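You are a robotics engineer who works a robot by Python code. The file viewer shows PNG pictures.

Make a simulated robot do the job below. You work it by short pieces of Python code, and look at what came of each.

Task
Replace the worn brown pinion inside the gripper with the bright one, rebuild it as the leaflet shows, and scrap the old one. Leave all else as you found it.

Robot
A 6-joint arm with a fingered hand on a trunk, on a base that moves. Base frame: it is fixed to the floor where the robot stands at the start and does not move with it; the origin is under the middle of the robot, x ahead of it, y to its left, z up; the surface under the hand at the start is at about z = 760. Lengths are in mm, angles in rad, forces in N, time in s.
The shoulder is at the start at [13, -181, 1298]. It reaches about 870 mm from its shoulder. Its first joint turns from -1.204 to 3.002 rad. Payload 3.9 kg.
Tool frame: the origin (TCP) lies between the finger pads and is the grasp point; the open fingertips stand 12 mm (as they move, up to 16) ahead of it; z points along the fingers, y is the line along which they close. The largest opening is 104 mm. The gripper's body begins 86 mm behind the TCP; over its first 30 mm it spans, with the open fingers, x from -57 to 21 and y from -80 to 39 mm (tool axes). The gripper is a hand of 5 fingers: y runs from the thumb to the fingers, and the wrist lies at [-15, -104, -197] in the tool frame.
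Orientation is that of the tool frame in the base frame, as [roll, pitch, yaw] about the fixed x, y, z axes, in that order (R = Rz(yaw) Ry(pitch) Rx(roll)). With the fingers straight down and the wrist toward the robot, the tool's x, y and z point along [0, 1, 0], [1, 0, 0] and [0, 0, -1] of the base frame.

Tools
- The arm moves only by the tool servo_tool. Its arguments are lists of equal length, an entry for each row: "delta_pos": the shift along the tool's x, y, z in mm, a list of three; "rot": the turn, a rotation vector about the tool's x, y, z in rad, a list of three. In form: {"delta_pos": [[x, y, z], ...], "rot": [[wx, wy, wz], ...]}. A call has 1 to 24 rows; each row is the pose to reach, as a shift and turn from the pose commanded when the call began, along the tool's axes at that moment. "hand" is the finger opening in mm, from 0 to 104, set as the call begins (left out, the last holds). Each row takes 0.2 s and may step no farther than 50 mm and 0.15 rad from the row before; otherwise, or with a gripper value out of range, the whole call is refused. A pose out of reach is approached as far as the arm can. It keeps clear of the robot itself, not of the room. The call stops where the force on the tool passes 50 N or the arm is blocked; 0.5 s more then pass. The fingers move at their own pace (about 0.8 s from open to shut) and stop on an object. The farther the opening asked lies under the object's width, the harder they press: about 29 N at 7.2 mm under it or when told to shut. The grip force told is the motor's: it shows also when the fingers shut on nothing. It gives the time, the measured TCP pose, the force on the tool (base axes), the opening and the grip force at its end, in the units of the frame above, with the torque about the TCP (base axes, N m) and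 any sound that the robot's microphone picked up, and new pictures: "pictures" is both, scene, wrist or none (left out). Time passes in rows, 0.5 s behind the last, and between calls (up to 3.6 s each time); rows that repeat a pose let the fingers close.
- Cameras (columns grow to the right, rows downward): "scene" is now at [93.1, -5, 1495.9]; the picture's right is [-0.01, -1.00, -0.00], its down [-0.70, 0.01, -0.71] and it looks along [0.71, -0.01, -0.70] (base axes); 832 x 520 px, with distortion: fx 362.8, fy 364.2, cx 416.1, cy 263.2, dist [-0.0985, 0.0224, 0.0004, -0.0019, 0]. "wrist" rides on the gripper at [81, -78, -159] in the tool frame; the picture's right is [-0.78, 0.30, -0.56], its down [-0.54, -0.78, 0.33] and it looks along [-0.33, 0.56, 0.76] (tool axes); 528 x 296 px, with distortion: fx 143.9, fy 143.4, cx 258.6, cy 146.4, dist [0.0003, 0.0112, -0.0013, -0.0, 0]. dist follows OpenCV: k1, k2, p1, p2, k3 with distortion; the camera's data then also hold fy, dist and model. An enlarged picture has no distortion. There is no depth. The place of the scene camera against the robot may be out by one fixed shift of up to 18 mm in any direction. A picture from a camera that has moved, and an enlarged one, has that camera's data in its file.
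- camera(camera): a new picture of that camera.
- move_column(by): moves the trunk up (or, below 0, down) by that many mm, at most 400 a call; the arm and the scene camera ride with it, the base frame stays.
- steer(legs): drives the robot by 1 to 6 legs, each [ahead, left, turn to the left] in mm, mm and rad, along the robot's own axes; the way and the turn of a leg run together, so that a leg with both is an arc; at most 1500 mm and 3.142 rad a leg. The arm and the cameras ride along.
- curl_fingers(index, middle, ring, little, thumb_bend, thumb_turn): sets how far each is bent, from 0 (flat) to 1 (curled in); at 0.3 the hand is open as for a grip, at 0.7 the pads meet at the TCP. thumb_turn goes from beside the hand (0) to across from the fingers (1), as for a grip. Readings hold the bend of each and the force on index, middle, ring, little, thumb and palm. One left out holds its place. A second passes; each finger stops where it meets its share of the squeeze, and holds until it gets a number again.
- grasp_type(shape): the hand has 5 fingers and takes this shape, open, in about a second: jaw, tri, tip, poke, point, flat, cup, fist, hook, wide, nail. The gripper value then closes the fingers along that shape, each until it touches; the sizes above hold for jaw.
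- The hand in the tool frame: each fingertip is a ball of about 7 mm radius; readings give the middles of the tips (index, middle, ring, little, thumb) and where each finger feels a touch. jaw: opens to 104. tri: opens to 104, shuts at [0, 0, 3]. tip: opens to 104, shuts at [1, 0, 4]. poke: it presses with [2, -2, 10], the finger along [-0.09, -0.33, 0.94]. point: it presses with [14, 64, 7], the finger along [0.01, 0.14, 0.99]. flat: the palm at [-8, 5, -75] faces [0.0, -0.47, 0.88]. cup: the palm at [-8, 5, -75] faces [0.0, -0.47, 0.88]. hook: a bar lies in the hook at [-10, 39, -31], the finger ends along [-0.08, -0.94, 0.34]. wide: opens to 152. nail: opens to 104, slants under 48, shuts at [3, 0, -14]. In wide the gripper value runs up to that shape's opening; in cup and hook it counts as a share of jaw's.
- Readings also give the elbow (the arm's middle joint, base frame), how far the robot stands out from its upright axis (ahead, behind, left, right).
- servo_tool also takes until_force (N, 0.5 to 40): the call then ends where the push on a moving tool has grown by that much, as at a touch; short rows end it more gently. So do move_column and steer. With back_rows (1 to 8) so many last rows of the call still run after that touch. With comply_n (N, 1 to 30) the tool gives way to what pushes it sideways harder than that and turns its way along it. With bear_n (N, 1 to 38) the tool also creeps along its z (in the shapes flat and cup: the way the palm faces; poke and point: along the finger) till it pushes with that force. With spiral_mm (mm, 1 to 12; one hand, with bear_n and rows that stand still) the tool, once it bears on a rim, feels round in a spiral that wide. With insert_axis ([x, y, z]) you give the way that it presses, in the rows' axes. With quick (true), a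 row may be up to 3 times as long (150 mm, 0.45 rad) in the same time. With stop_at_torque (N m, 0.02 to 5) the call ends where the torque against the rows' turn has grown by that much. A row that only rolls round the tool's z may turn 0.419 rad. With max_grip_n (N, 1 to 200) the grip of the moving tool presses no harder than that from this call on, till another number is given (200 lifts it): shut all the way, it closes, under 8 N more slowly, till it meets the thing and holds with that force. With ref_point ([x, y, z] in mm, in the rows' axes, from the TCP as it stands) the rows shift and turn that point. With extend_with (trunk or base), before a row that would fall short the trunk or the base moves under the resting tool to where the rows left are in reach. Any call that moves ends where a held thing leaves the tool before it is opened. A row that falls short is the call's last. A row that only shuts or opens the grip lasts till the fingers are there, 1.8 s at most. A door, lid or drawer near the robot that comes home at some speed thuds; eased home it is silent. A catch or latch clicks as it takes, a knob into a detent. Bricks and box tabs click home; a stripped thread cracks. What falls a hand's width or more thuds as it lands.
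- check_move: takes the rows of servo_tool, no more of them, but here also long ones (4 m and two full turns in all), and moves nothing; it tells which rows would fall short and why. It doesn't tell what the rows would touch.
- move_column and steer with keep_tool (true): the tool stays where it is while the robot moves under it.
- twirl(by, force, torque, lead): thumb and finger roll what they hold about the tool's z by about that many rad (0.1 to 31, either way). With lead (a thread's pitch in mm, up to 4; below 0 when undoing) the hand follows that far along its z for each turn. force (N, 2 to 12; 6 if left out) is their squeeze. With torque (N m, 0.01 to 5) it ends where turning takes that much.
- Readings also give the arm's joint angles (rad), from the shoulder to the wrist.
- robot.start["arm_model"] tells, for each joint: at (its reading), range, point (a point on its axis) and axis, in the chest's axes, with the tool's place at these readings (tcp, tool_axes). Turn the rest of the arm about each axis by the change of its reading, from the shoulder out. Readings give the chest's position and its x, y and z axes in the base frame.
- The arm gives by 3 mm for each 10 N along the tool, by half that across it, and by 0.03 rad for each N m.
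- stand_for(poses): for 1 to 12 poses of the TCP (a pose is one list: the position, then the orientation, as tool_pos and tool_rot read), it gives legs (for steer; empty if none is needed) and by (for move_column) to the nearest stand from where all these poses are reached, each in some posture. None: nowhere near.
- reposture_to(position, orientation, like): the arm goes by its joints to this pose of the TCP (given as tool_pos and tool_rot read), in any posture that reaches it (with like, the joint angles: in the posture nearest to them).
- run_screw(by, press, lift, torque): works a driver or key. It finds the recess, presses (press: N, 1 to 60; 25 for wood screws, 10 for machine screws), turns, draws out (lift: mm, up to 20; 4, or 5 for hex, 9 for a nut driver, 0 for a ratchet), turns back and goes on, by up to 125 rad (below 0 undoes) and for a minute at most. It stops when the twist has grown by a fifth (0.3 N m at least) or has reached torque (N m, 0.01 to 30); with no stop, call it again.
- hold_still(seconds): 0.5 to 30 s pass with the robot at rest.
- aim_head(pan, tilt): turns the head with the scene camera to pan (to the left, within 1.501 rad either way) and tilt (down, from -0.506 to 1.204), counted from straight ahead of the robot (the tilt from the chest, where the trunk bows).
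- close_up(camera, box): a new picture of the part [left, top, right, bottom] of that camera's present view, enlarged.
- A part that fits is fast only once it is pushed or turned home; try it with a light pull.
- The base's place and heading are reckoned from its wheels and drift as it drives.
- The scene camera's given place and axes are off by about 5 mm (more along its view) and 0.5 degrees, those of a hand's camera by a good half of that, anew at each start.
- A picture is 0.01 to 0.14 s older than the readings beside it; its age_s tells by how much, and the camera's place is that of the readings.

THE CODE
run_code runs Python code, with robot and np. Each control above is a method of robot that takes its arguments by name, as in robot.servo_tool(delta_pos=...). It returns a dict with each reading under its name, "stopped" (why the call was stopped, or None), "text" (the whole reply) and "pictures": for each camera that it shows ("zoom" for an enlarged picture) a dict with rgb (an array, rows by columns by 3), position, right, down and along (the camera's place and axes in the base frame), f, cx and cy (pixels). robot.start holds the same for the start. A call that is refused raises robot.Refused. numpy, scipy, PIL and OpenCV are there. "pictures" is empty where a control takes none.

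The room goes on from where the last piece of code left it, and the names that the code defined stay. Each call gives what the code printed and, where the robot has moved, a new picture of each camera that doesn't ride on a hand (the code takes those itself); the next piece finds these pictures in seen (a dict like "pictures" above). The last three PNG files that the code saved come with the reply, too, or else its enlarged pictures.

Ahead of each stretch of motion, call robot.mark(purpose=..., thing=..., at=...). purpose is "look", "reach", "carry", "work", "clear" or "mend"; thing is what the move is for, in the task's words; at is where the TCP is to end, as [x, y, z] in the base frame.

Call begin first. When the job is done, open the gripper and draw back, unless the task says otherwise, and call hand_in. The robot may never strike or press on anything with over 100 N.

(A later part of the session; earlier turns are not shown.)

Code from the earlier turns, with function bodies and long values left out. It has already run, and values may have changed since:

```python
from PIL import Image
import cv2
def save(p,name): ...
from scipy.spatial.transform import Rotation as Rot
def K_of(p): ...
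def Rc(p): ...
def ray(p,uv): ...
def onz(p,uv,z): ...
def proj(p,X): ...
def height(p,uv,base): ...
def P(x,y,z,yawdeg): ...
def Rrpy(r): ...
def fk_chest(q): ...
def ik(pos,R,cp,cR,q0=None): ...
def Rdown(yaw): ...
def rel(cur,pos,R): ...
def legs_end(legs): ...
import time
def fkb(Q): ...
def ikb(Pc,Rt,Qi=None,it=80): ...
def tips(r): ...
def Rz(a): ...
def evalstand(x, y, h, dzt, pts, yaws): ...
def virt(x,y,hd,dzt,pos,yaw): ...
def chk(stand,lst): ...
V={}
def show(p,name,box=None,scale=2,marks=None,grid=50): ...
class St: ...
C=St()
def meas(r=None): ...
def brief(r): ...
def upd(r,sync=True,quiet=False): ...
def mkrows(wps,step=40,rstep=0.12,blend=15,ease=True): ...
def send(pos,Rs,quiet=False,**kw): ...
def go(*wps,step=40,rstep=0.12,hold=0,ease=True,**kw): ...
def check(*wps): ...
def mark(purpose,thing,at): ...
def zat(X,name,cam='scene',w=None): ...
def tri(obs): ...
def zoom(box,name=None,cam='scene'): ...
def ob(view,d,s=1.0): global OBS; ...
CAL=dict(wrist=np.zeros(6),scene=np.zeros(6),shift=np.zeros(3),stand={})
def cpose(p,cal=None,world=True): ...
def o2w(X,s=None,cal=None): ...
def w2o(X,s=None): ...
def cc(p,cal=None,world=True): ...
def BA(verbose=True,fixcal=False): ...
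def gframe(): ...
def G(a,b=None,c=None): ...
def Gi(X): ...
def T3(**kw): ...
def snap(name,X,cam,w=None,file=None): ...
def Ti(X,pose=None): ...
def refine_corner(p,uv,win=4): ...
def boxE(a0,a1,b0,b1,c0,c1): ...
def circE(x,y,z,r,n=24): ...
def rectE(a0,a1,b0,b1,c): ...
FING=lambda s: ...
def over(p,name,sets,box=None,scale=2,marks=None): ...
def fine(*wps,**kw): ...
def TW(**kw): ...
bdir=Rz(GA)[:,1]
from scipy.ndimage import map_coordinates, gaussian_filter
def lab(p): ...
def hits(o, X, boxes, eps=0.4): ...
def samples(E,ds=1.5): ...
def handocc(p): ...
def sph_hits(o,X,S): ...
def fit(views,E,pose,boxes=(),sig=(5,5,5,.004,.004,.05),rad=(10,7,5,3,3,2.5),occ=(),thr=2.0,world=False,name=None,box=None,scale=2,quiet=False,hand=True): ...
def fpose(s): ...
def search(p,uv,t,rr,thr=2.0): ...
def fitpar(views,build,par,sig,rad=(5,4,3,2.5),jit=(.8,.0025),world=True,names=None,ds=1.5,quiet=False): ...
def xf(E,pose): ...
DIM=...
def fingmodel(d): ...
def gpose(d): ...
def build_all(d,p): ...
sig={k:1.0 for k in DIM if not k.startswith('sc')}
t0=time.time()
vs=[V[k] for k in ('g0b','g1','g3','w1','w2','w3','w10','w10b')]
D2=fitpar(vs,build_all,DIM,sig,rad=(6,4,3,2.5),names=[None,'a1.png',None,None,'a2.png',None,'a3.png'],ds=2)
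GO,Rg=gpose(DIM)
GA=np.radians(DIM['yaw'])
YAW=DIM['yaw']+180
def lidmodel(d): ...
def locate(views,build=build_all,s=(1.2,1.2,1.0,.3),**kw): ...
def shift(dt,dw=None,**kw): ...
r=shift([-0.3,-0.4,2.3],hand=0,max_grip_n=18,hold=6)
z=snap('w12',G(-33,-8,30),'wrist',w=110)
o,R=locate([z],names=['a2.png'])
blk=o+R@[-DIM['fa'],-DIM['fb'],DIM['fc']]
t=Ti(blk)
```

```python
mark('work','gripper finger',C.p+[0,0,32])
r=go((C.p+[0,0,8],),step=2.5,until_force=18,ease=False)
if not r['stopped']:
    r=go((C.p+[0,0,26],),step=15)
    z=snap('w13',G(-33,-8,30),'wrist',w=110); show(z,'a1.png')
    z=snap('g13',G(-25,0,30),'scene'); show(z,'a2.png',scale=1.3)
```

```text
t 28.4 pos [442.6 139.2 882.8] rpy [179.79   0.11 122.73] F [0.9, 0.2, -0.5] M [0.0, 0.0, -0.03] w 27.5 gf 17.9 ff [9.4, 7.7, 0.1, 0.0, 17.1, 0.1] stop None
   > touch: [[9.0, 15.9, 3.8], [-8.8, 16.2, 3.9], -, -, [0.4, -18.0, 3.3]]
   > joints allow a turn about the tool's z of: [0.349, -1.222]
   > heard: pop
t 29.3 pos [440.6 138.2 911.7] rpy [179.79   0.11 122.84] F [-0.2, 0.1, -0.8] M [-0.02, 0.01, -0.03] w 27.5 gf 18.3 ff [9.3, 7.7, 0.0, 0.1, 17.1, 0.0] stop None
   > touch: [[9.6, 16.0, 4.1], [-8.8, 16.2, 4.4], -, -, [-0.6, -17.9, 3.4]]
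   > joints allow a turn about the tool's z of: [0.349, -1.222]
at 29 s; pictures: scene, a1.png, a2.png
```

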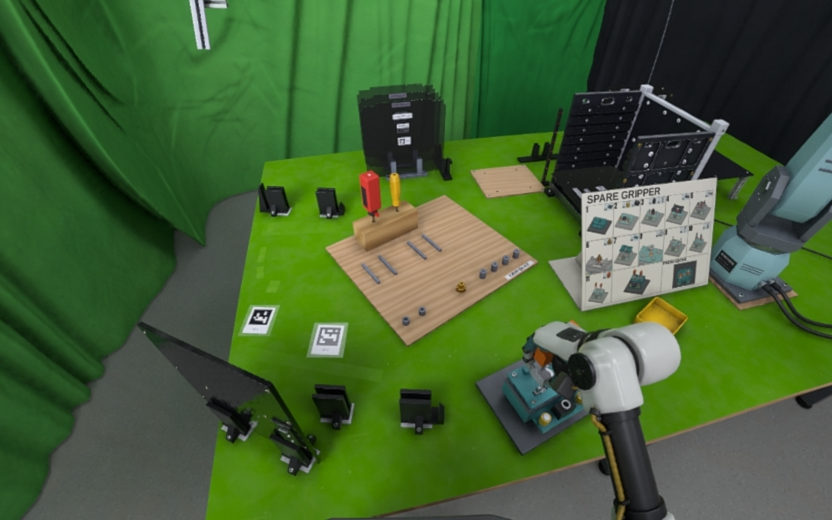

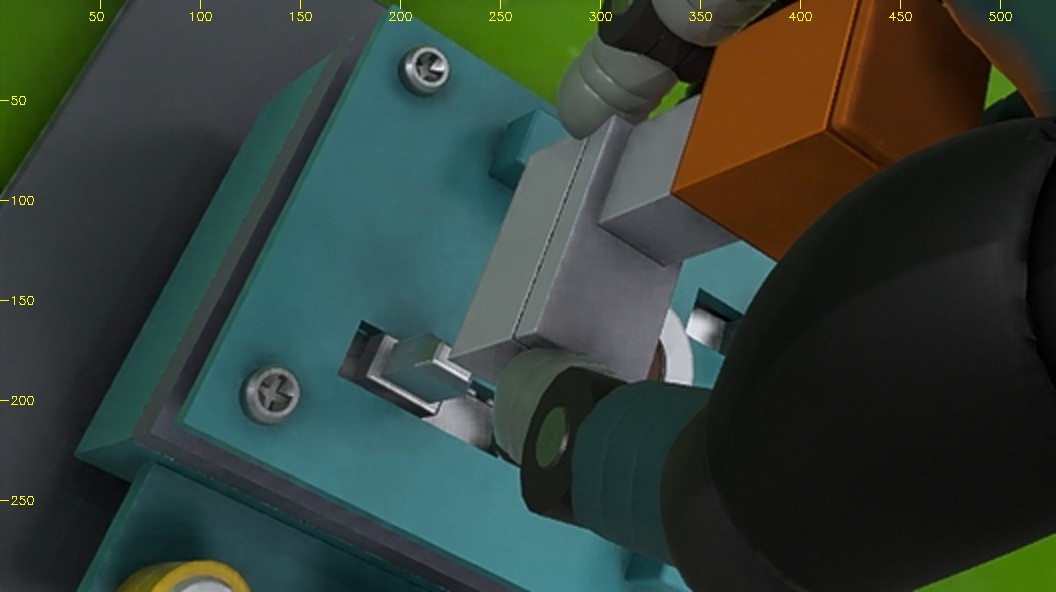

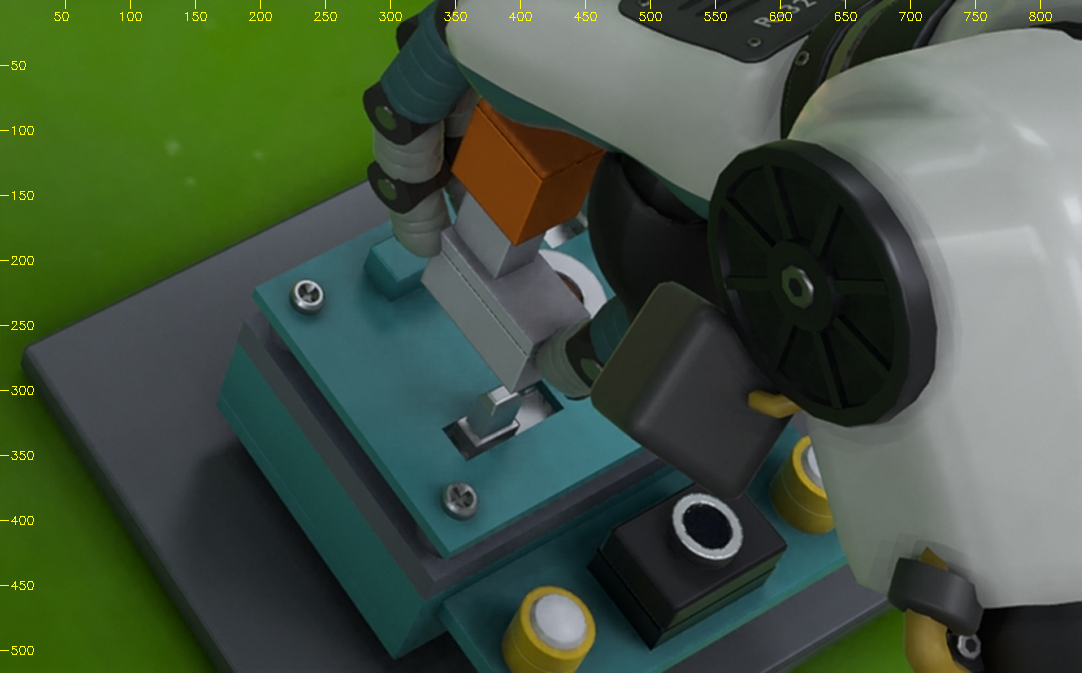

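```python
PK_L=G(150,-30,0); PK_L[2]=781.5
mark('carry','gripper finger',PK_L)
C.p,C.R=meas()
m1=G(115,-26,0); m1[2]=912
r=go((m1,),(PK_L+[0,0,85],),(PK_L+[0,0,6],),step=35)
C.p,C.R=meas()
r=go((np.r_[C.p[:2],776],),step=1.2,until_force=2,ease=False); print(r['fingertips'])
z=snap('g14',C.p,'scene'); show(z,'a2.png',scale=1.3)
z=snap('w14',C.p,'wrist',w=110); show(z,'a1.png',scale=2)
```

```text
t 32.0 pos [521.6 -29.2 783.9] rpy [179.85   0.   122.84] F [-0.2, 0.6, -1.0] M [-0.04, 0.02, 0.0] w 27.5 gf 18.1 ff [9.1, 8.0, 0.0, 0.1, 17.2, 0.0] stop None
   > touch: [[7.8, 16.2, 3.9], [-7.9, 15.4, 4.0], -, -, [0.6, -18.2, 3.7]]
   > joints allow a turn about the tool's z of: [2.967, -1.047]
t 33.8 pos [522.6 -30.2 780.5] rpy [179.85   0.   122.84] F [0.0, -0.3, 0.6] M [-0.02, -0.02, -0.01] w 27.4 gf 18.2 ff [9.2, 8.1, 0.0, 0.1, 17.2, 0.0] stop stopped in row 7: the force on the tool changed by as much as was asked; the commanded pose now lies on the row's line, as far along as the tool got
   > touch: [[8.1, 16.2, 3.7], [-8.9, 15.2, 3.0], -, -, [-0.7, -18.5, 3.3]]
   > joints allow a turn about the tool's z of: [2.967, -1.047]
   > stopped in row 7: the force on the tool changed by as much as was asked; the commanded pose now lies on the row's line, as far along as the tool got
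[[7.9, 19.8, 4.1], [-8.9, 20.8, 4.0], [-25.6, -3.7, -64.3], [-38.0, -5.2, -69.9], [-0.8, -23.0, 3.3]]
at 34 s; pictures: scene, a2.png, a1.png
```

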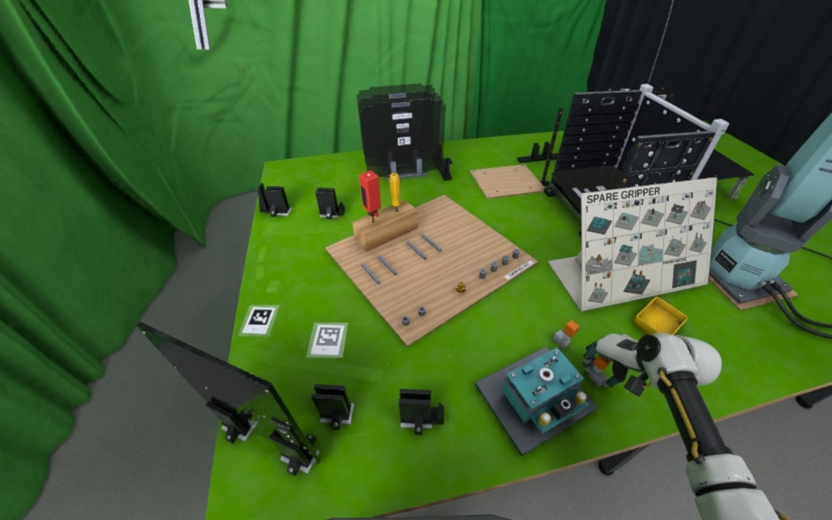

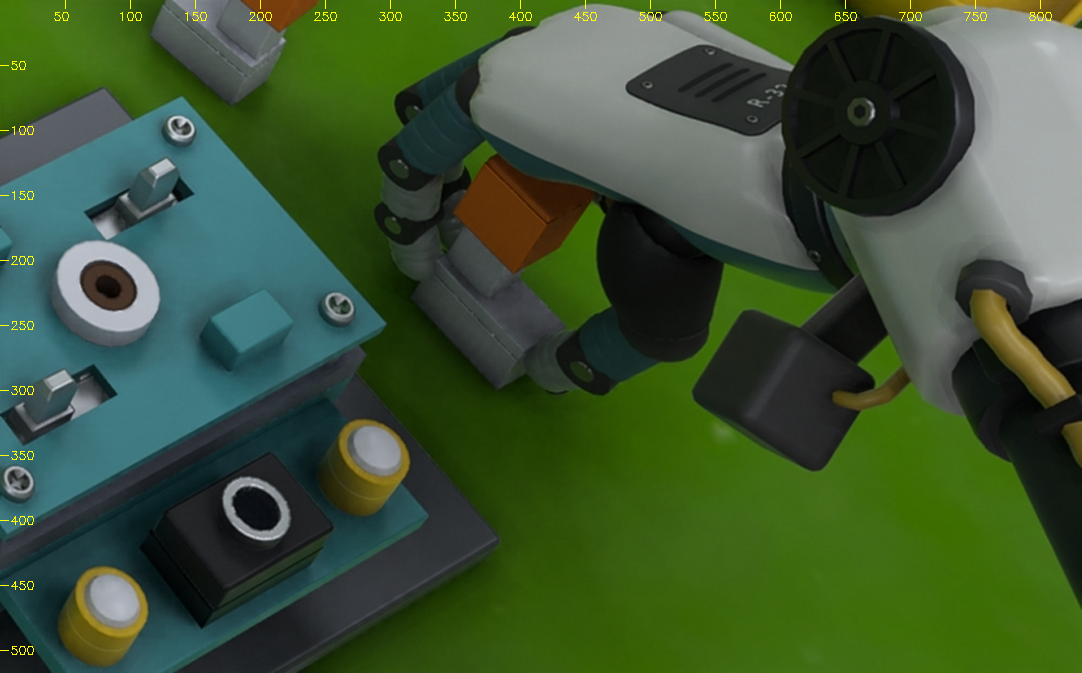

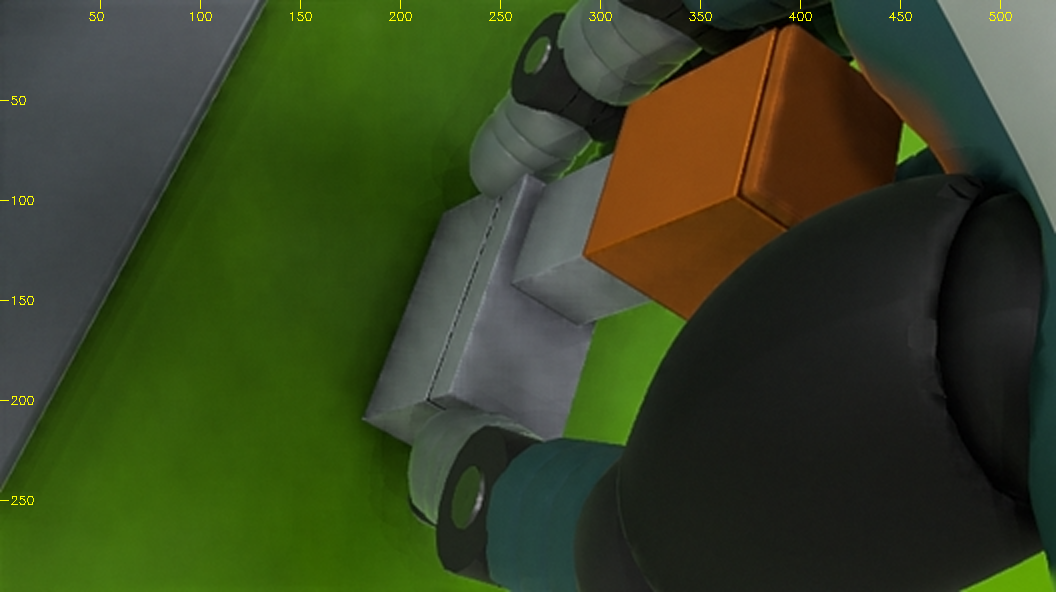

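```python
mark('clear','gripper finger',C.p+[0,0,85])
r=go((C.p,),hand=52,quiet=True)
C.p,C.R=meas()
mark('reach','bearing',G(0,0,11))
RB=Rdown(YAW-10)
r=go((C.p+1.5*bdir+[0,0,20],),(C.p+1.5*bdir+[0,0,78],),(G(95,-18,48),),(G(10,-2,50),RB),(G(0,0,28),RB),step=35)
def postmodel(d):
    # rack post: shoulder and tenon
    B=[(-6.9,6.9,-4,4,-4,d['fc']),(-4.6,4.6,-2.9,2.9,d['fc'],17)]
    return B
def build_lid(d,p):
    o,R=gpose(d); E,B=lidmodel(d)
    if p.get('brg',True): E=E+circE(0,0,d['bh'],d['br']); B=B+[(-11,11,-11,11,0,9)]
    for s in (1,-1): B.append((s*35-7.5,s*35+7.5,s*18.4-4.5,s*18.4+4.5,-4,19))
    return xf(E,(o,R)),[((o,R),B)]
z=snap('w15',G(0,0,0),'wrist',w=150)
o,R=locate([z],build_lid,names=['a1.png']); print('bearing (lid top) in tool',Ti(o),r['fingertips'])
z=snap('g15',G(0,0,0),'scene'); show(z,'a2.png',scale=1.3)
```

```text
t 37.7 pos [465.7 111.8 879. ] rpy [179.97   0.   112.41] F [0.1, -0.8, 0.6] M [0.02, -0.01, 0.02] w 51.9 gf 0.0 ff [0.0, 0.0, 0.1, 0.0, 0.0, 0.0] stop None
   > joints allow a turn about the tool's z of: [0.524, -1.396]
n [405] med 0.31 x=466.07(0.16) y=113.42(0.09) z=852.53(0.33) yaw=-57.41(0.12)
bearing (lid top) in tool [ 1.35  0.95 26.47] [[7.9, 32.4, 4.2], [-9.0, 33.3, 3.5], [-24.7, -7.0, -54.9], [-36.3, -8.0, -61.1], [-0.6, -34.3, 2.9]]
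at 38 s; pictures: scene, a1.png, a2.png
```

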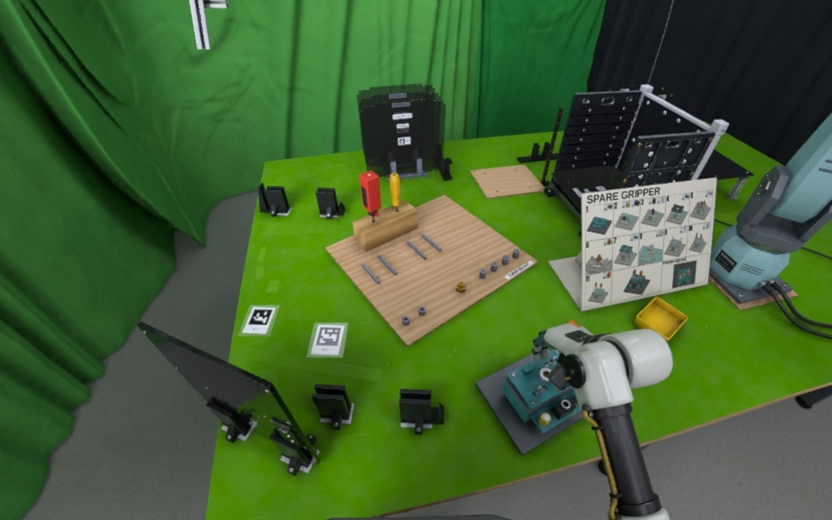

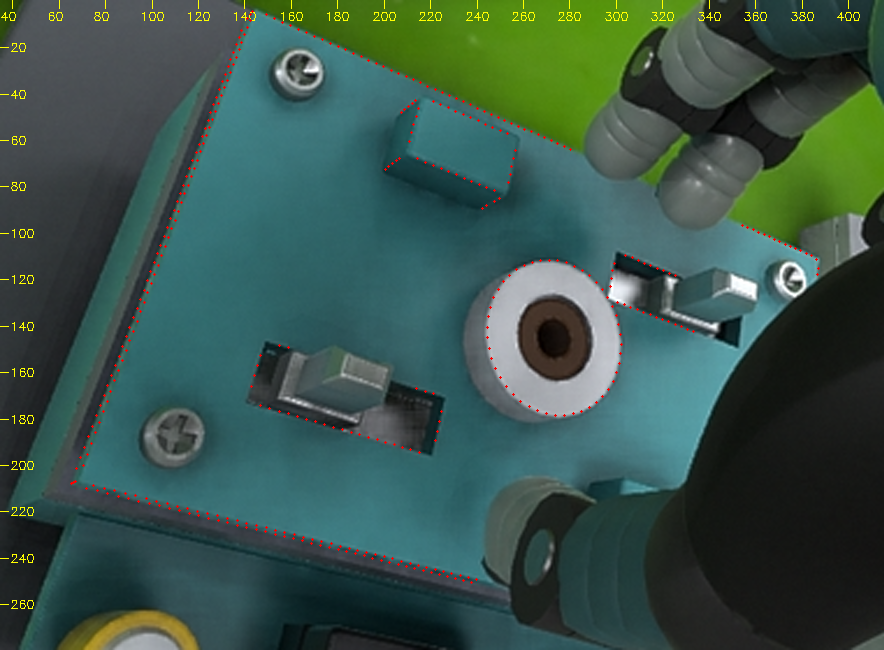

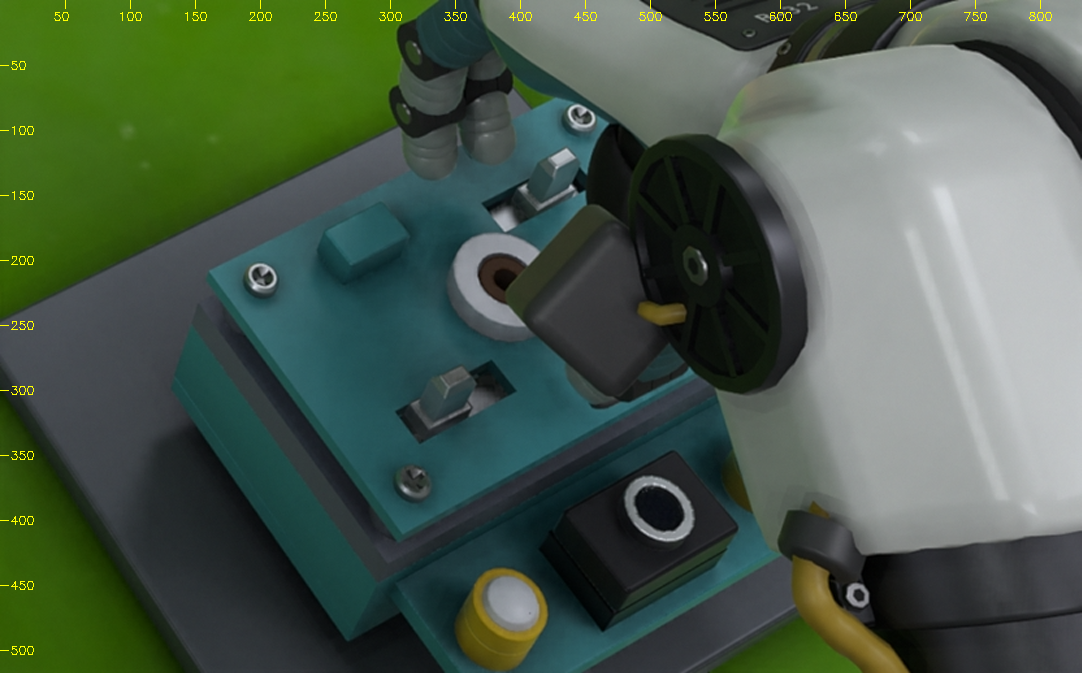

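```python
r=shift([0.3,0.5,9],hand=37,step=5)
r=shift([0,0,10],step=1.3,until_force=2,ease=False); print(r['fingertips'])
z=snap('w16',G(0,0,0),'wrist',w=150)
o,R=locate([z],build_lid,names=['a1.png']); print('lid top in tool',Ti(o))
```

```text
t 38.7 pos [466.4 111.7 871.3] rpy [179.91   0.11 112.41] F [-0.1, -0.6, 0.0] M [0.0, -0.02, -0.01] w 33.9 gf 0.0 ff [0.1, 0.0, 0.0, 0.0, 0.0, 0.0] stop None
   > joints allow a turn about the tool's z of: [0.524, -1.571]
t 40.7 pos [467.7 114.4 865.6] rpy [179.68   0.11 112.41] F [-0.1, -0.3, 7.5] M [0.02, 0.07, 0.03] w 37.2 gf 0.0 ff [0.1, 0.0, 0.0, 0.0, 0.1, 0.0] stop None
   > joints allow a turn about the tool's z of: [0.524, -1.571]
[[8.0, 26.2, 4.2], [-9.4, 26.2, 4.0], [-24.6, -7.1, -54.2], [-36.3, -7.6, -61.0], [0.1, -27.5, 3.7]]
n [368] med 0.26 x=466.42(0.15) y=113.09(0.09) z=852.92(0.32) yaw=-57.31(0.13)
lid top in tool [-0.7  -1.76 12.67]
at 41 s; pictures: scene, a1.png
```

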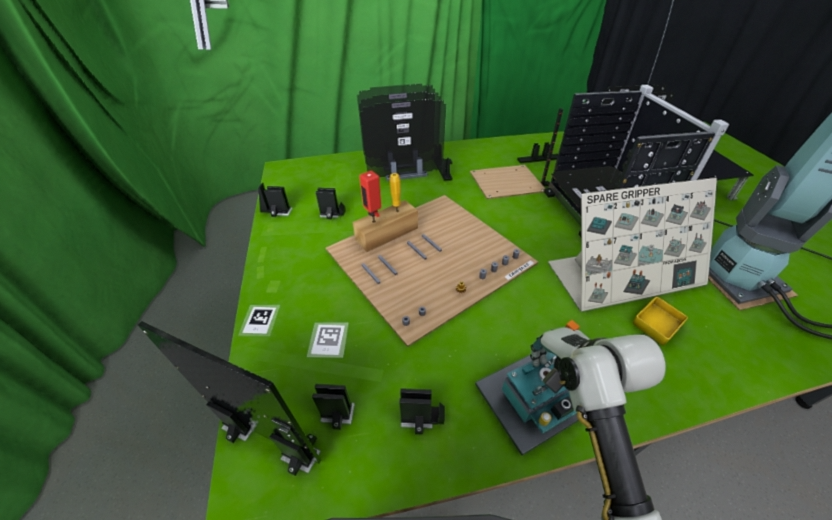

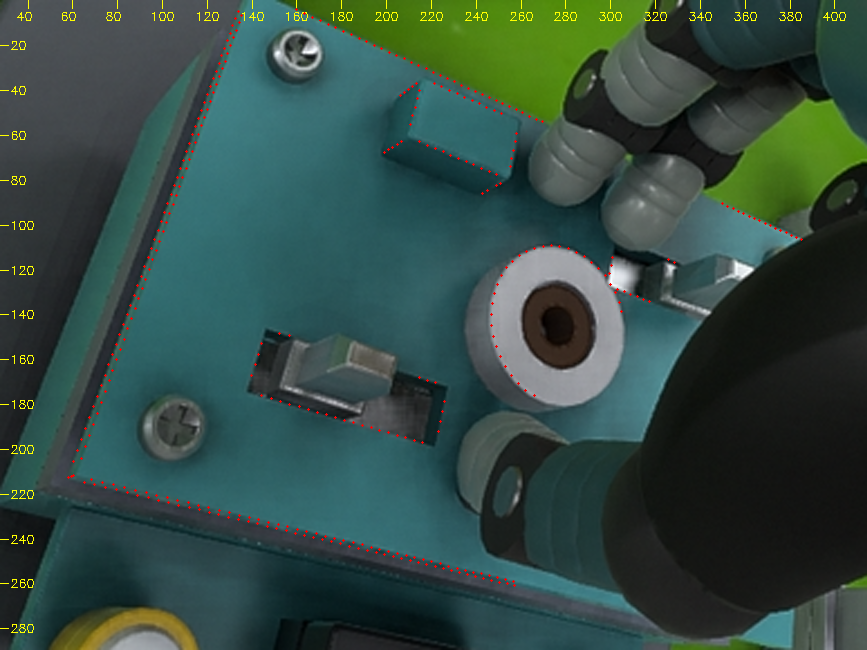

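```python
r=shift([-1.5,-1.5,-2.0],hand=0,max_grip_n=18,hold=6); print(r['fingertips'])
z=snap('w17',G(0,0,0),'wrist',w=110)
o,R=locate([z],build_lid,names=['a1.png']); print('lid top in tool',Ti(o))
```

```text
t 42.6 pos [466.5 112.5 869. ] rpy [179.79   0.23 112.3 ] F [0.6, 0.4, 12.0] M [-0.05, 0.19, -0.03] w 5.4 gf 12.3 ff [7.2, 15.7, 0.1, 0.0, 22.6, 0.0] stop None
   > mean force: [0.05, 0.04, 6.98]
   > touch: [[9.5, 8.2, 5.4], [-5.3, 10.0, 7.6], -, -, [-2.0, -10.8, 6.5]]
   > joints allow a turn about the tool's z of: [0.524, -1.571]
[[10.5, 7.8, 4.9], [-7.7, 10.3, 5.1], [-24.0, -8.5, -59.0], [-35.7, -7.6, -65.2], [-1.1, -10.6, 1.5]]
n [182] med 0.21 x=465.69(0.17) y=112.75(0.10) z=852.44(0.44) yaw=-57.36(0.17)
lid top in tool [ 0.61 -0.72 16.56]
at 43 s; pictures: scene, a1.png
```

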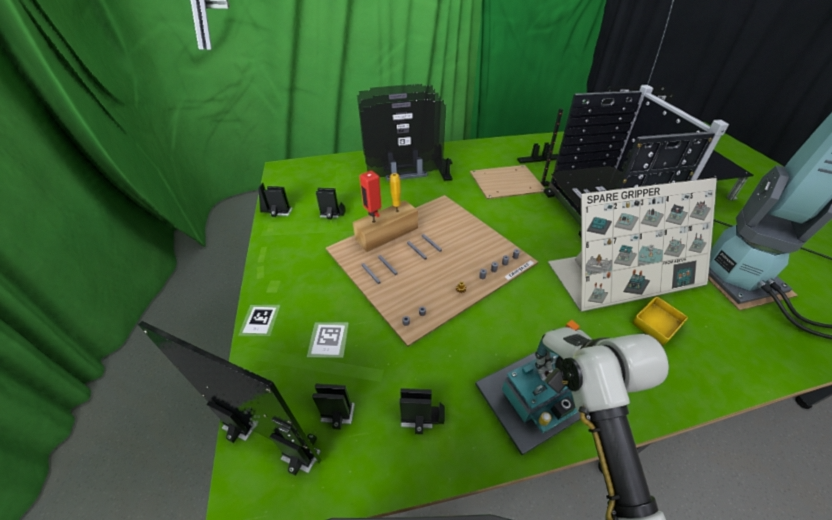

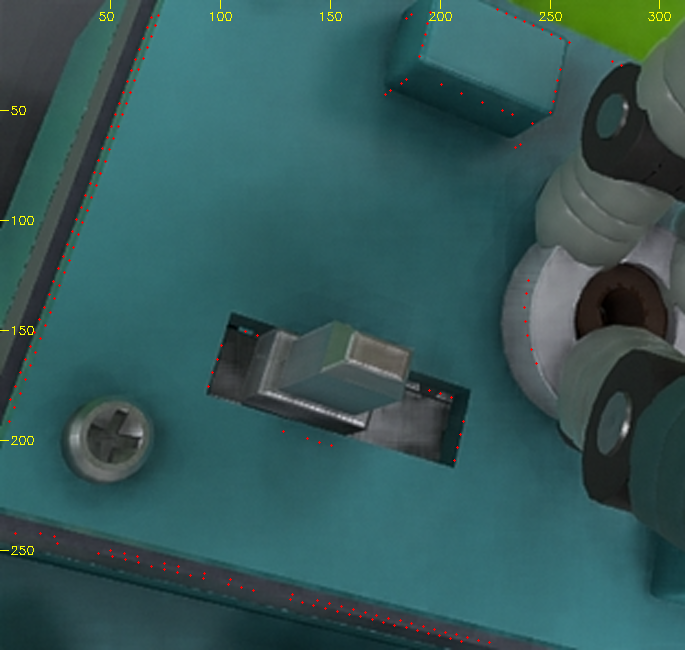

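```python
mark('mend','bearing',C.p+[0,0,10])
r=shift([0,0,-11],hand=38,step=6)
r=upd(robot.grasp_type(shape='nail'),sync=False); print(r['fingertips'])
r=go((C.p,),hand=38); print(r['fingertips'],r['bend'])
z=snap('w18',G(0,0,10),'wrist',w=150); show(z,'a2.png',marks=proj(cc(z),tips(r)))
o,R=locate([z],build_lid); print('lid top in tool',Ti(o))
z=snap('g18',G(0,0,10),'scene'); show(z,'a1.png',scale=1.3,marks=proj(cc(z),tips(r)))
```

```text
t 43.8 pos [463.7 111.5 875.3] rpy [179.91   0.06 112.36] F [-0.6, 0.1, 0.3] M [-0.03, -0.03, -0.01] w 39.3 gf 0.0 ff [0.0, 0.0, 0.0, 0.0, 0.0, 0.0] stop None
   > joints allow a turn about the tool's z of: [0.524, -1.396]
t 44.7 pos [463.9 111.4 875.5] rpy [179.91   0.06 112.36] F [0.3, -0.5, 0.6] M [-0.02, 0.02, 0.0] w 90.6 gf 0.1 ff [0.0, 0.0, 0.0, 0.0, 0.0, 0.1] stop None
[[1.1, 57.6, 2.0], [-8.2, -3.6, -43.0], [-24.9, -6.6, -55.7], [-35.8, -7.5, -61.4], [0.8, -58.6, 2.3]]
t 46.4 pos [463.9 111.4 875.4] rpy [179.91   0.06 112.36] F [0.2, 0.0, -0.1] M [0.03, -0.03, 0.0] w 36.7 gf 0.1 ff [0.1, 0.1, 0.0, 0.1, 0.1, 0.0] stop None
   > mean force: [-0.14, -0.12, 0.12]
   > joints allow a turn about the tool's z of: [0.524, -1.396]
[[1.4, 23.4, -15.1], [-9.2, -3.9, -46.4], [-24.9, -6.6, -55.7], [-35.8, -7.5, -61.4], [0.4, -25.4, -15.1]] [0.69, 0.93, 0.95, 0.96, 0.45, 1.0]
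n [393] med 0.30 x=467.07(0.16) y=112.19(0.09) z=853.40(0.33) yaw=-57.33(0.13)
lid top in tool [-0.45  3.2  22.01]
at 46 s; pictures: scene, a2.png, a1.png
```

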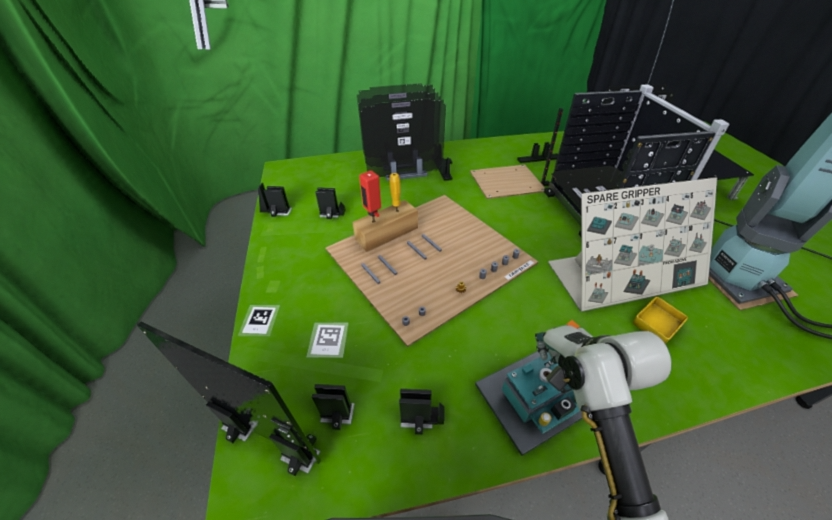

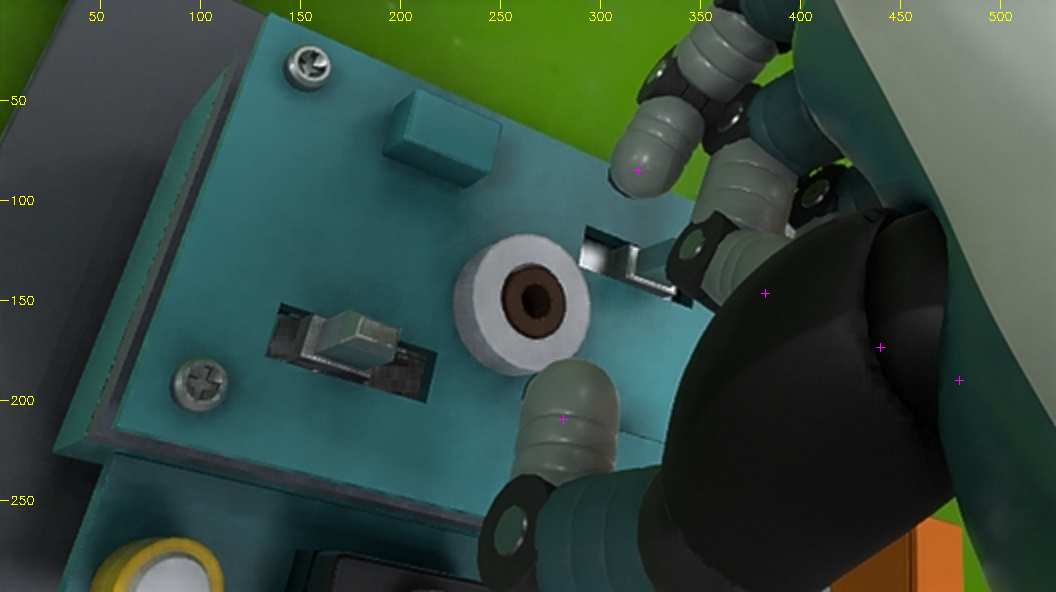

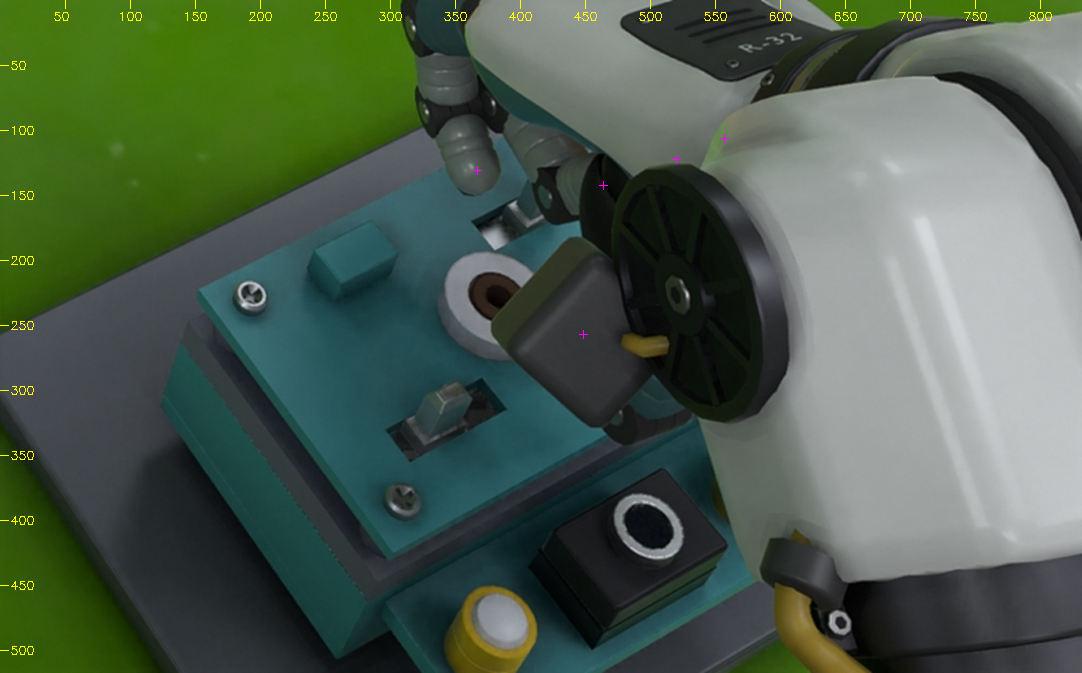

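```python
mark('reach','bearing',G(0,0,-6))
r=shift([-2.1,4.2,22],step=8)
z=snap('w19',G(0,0,10),'wrist',w=150); show(z,'a2.png',marks=proj(cc(z),tips(r)))
o,R=locate([z],build_lid); print('lid top in tool',Ti(o),r['fingertips'])
```

```text
t 47.5 pos [469.3 110.3 852. ] rpy [179.91   0.06 112.36] F [0.1, 0.3, 0.1] M [0.0, -0.04, -0.01] w 37.4 gf 0.0 ff [0.0, 0.0, 0.0, 0.1, 0.0, 0.1] stop None
   > joints allow a turn about the tool's z of: [0.524, -1.571]
n [354] med 0.28 x=465.46(0.15) y=112.57(0.08) z=851.43(0.29) yaw=-57.42(0.13)
lid top in tool [ 3.56 -2.69  0.56] [[2.1, 26.3, -13.9], [-9.2, -3.9, -46.4], [-24.9, -6.8, -54.9], [-35.8, -7.5, -61.4], [1.8, -26.7, -15.2]]
at 48 s; pictures: scene, a2.png
```

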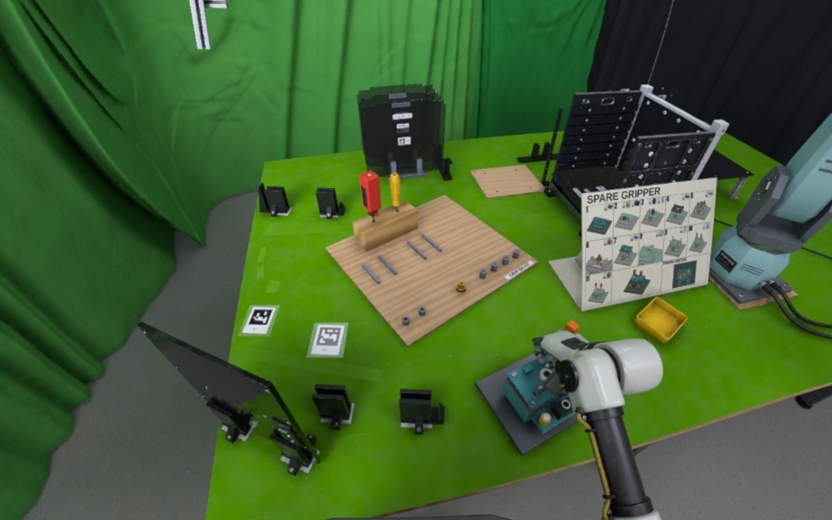

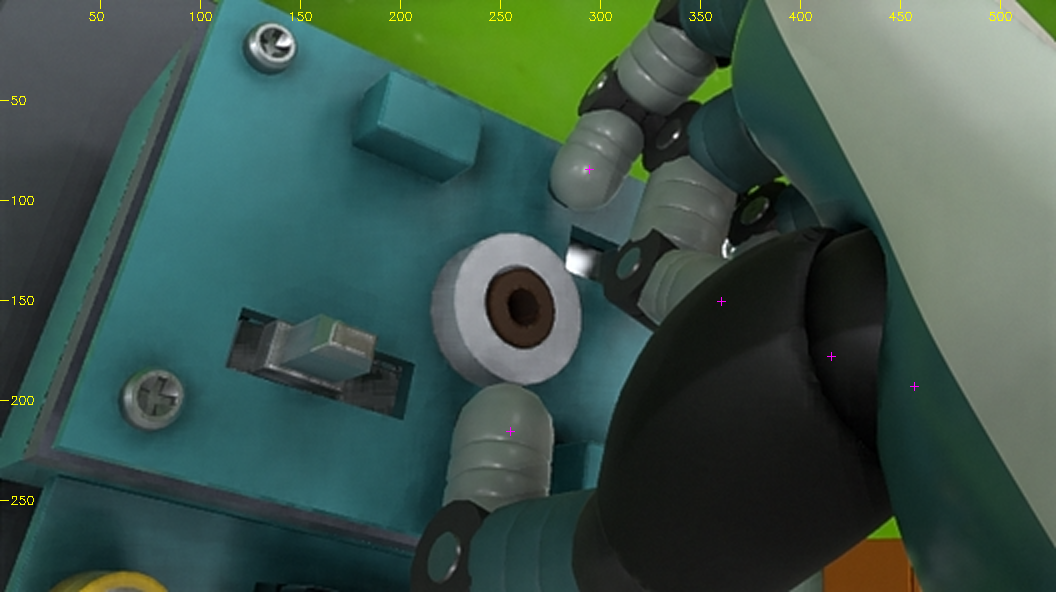

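```python
r=shift([1.3,-2.0,0],hold=5,bear_n=3)
z=snap('w20',G(0,0,10),'wrist',w=150); show(z,'a2.png',marks=proj(cc(z),tips(r)))
o,R=locate([z],build_lid); print('lid top in tool',Ti(o),r['fingertips'])
```

```text
t 48.9 pos [467.5 111.  846.4] rpy [179.56   0.11 112.47] F [1.1, -0.5, 2.2] M [0.07, -0.06, 0.0] w 37.4 gf 0.1 ff [2.8, 0.1, 0.0, 0.0, 0.0, 0.0] stop None
   > mean force: [0.08, 0.21, 0.46]
   > touch: [[5.0, 22.1, -7.8], -, -, -, -]
   > joints allow a turn about the tool's z of: [0.524, -1.571]
n [337] med 0.21 x=465.16(0.15) y=111.69(0.08) z=852.12(0.29) yaw=-57.38(0.13)
lid top in tool [ 1.52 -1.86 -5.74] [[2.1, 26.3, -13.9], [-9.2, -3.9, -46.4], [-24.9, -6.8, -54.9], [-35.8, -7.5, -61.4], [1.8, -26.7, -15.2]]
at 49 s; pictures: scene, a2.png
```

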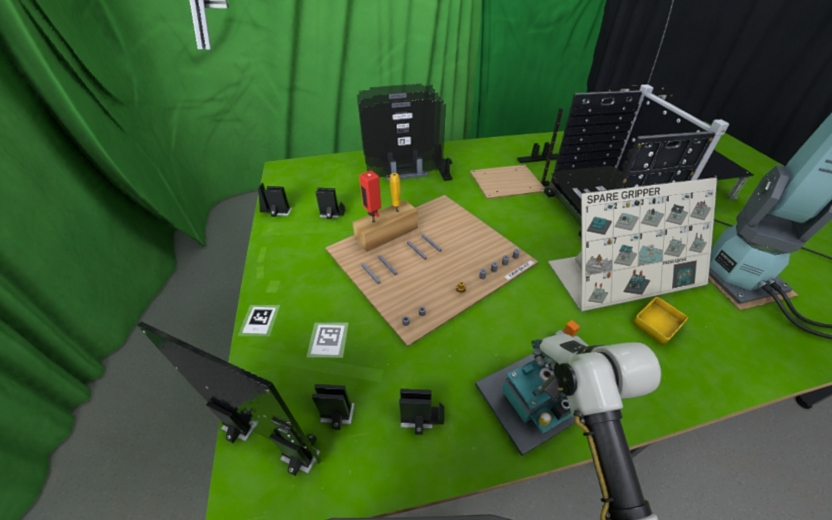

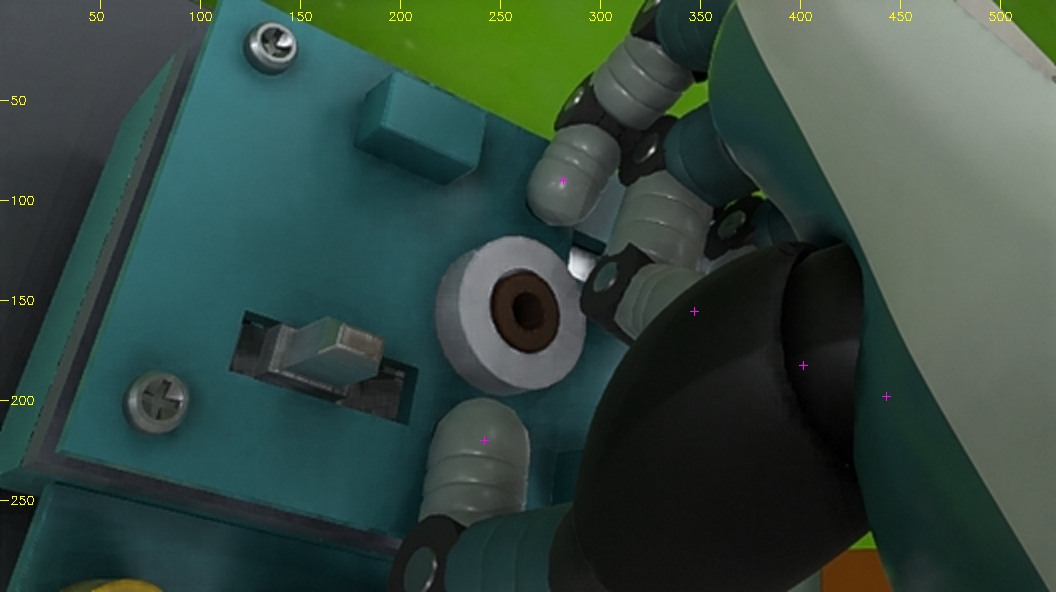

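```python
r=shift([0,-0.8,0],hold=6,bear_n=3.5,hand=0,max_grip_n=9); print(r['fingertips'])
z=snap('w21',G(0,0,10),'wrist',w=90); show(z,'a2.png',marks=proj(cc(z),tips(r)))
```

```text
t 51.0 pos [466.4 109.5 847.4] rpy [179.68   0.11 112.47] F [-0.4, -0.6, 3.3] M [0.02, -0.04, 0.01] w 20.6 gf 8.9 ff [11.2, 0.0, 0.0, 0.0, 9.4, 0.1] stop None
   > mean force: [0.28, -0.18, 3.79]
   > touch: [[0.6, 11.6, -10.3], -, -, -, [0.5, -12.8, -12.1]]
   > joints allow a turn about the tool's z of: [0.524, -1.571]
[[2.7, 16.5, -14.6], [-8.8, -4.4, -55.4], [-25.3, -6.8, -63.1], [-35.3, -7.1, -69.5], [1.1, -18.8, -15.4]]
at 51 s; pictures: scene, a2.png
```

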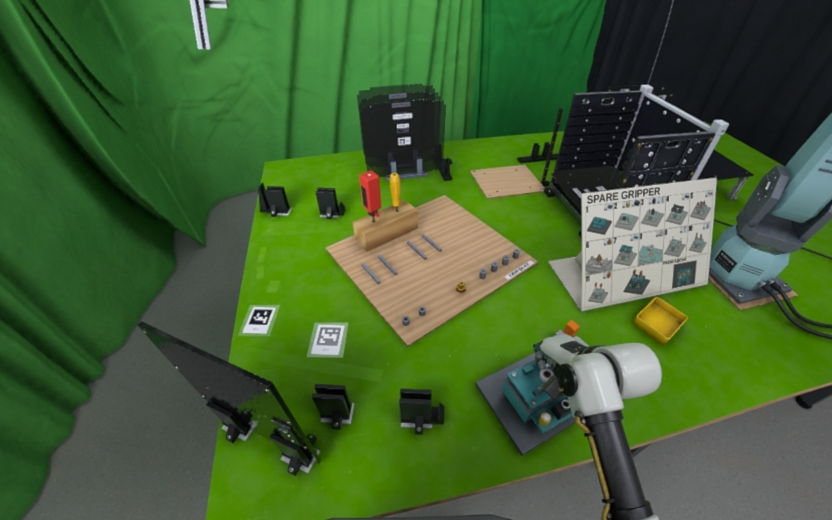

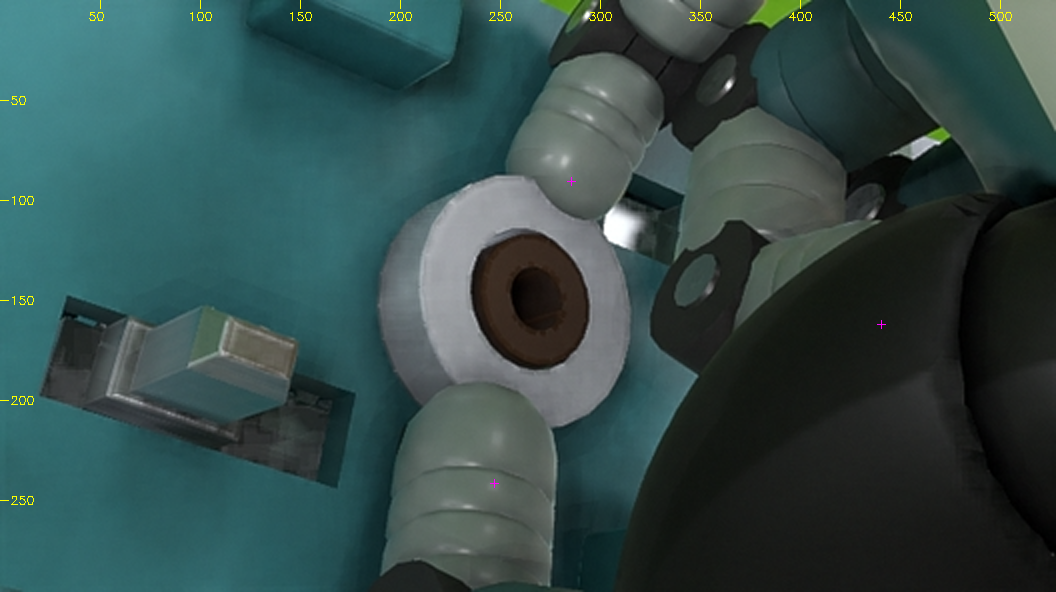

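```python
mark('work','bearing',C.p+[0,0,25])
r=shift([0,0,-9],step=2.2,ease=False,until_force=15,max_grip_n=13,hand=0); print(r['fingertips'])
z=snap('w22',G(0,0,10),'wrist',w=90); show(z,'a2.png',marks=proj(cc(z),tips(r)))
```

```text
t 52.5 pos [465.1 110.5 852.6] rpy [179.97   0.11 112.36] F [0.9, 0.1, -0.2] M [0.0, -0.02, 0.01] w 19.8 gf 13.4 ff [11.9, 0.0, 0.0, 0.0, 11.7, 0.0] stop None
   > touch: [[0.3, 11.6, -10.3], -, -, -, [1.9, -12.8, -10.5]]
   > joints allow a turn about the tool's z of: [0.524, -1.571]
[[2.7, 16.5, -14.6], [-9.2, -3.1, -59.4], [-24.3, -5.4, -65.5], [-37.0, -6.4, -71.7], [3.7, -18.7, -15.6]]
at 53 s; pictures: scene, a2.png
```

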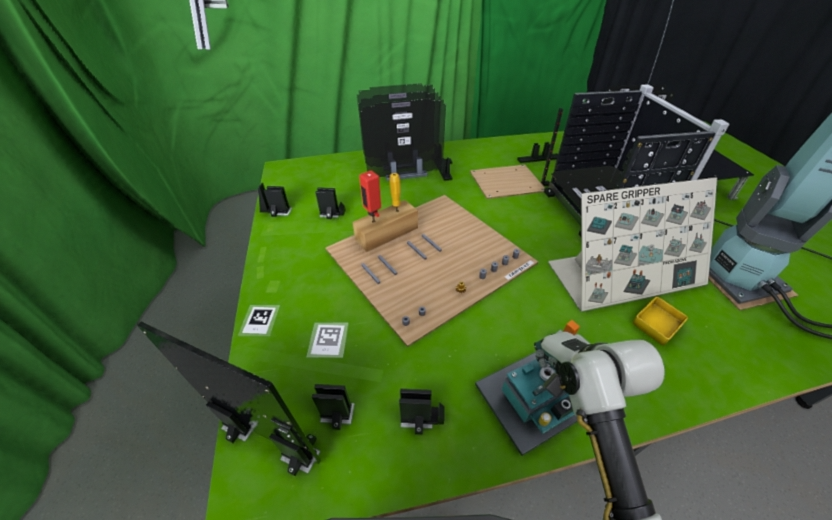

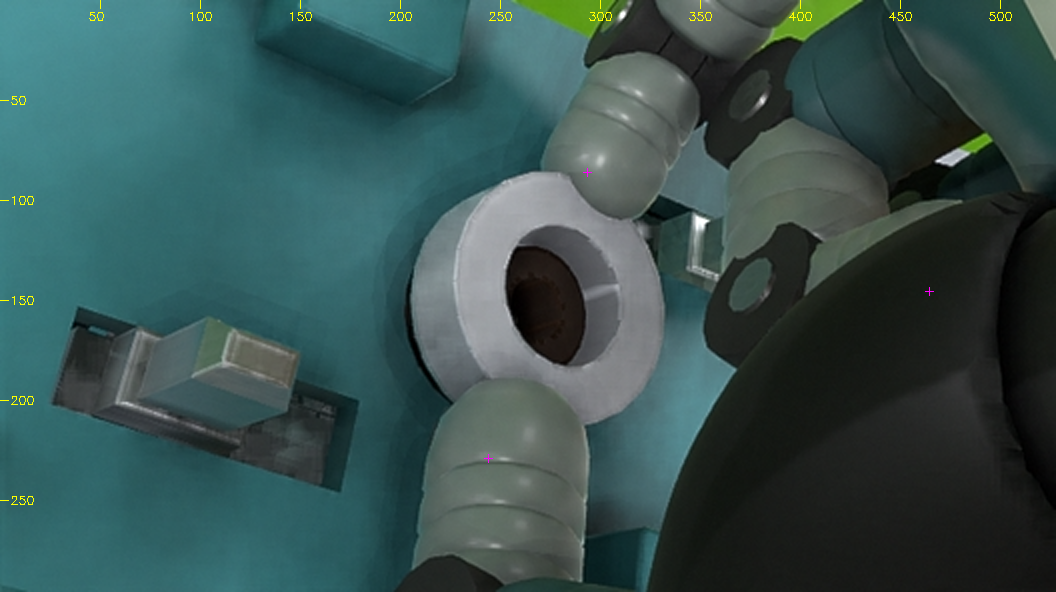

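```python
PK_B=G(-10,122,0); PK_B[2]=759
mark('carry','bearing',PK_B)
C.p,C.R=meas()
m1=G(-8,100,0); m1[2]=878
r=go((C.p+[0,0,26],),step=9)
z=snap('w23',G(0,0,10),'wrist',w=110); show(z,'a3.png')
r=go((m1,),(PK_B+[0,0,90],),(PK_B+[0,0,16],),step=30)
z=snap('w24',C.p+[0,0,5],'wrist',w=90); show(z,'a2.png')
z=snap('g24',C.p,'scene'); show(z,'a1.png',scale=1.3)
```

```text
t 53.6 pos [465.2 110.2 879.2] rpy [179.97   0.11 112.36] F [-0.1, -0.7, -0.1] M [0.01, -0.05, -0.03] w 19.8 gf 12.3 ff [11.9, 0.1, 0.0, 0.0, 11.7, 0.0] stop None
   > touch: [[0.5, 12.3, -9.3], -, -, -, [1.4, -12.5, -11.3]]
   > joints allow a turn about the tool's z of: [0.524, -1.396]
t 56.3 pos [565.6 184.  773.7] rpy [179.97   0.11 112.36] F [-0.7, -0.2, -0.3] M [0.01, -0.02, 0.0] w 19.7 gf 12.2 ff [12.0, 0.1, 0.0, 0.1, 12.0, 0.0] stop None
   > touch: [[0.3, 11.2, -9.4], -, -, -, [-0.5, -12.8, -10.9]]
   > joints allow a turn about the tool's z of: [0.698, -1.396]
at 56 s; pictures: scene, a3.png, a2.png, a1.png
```

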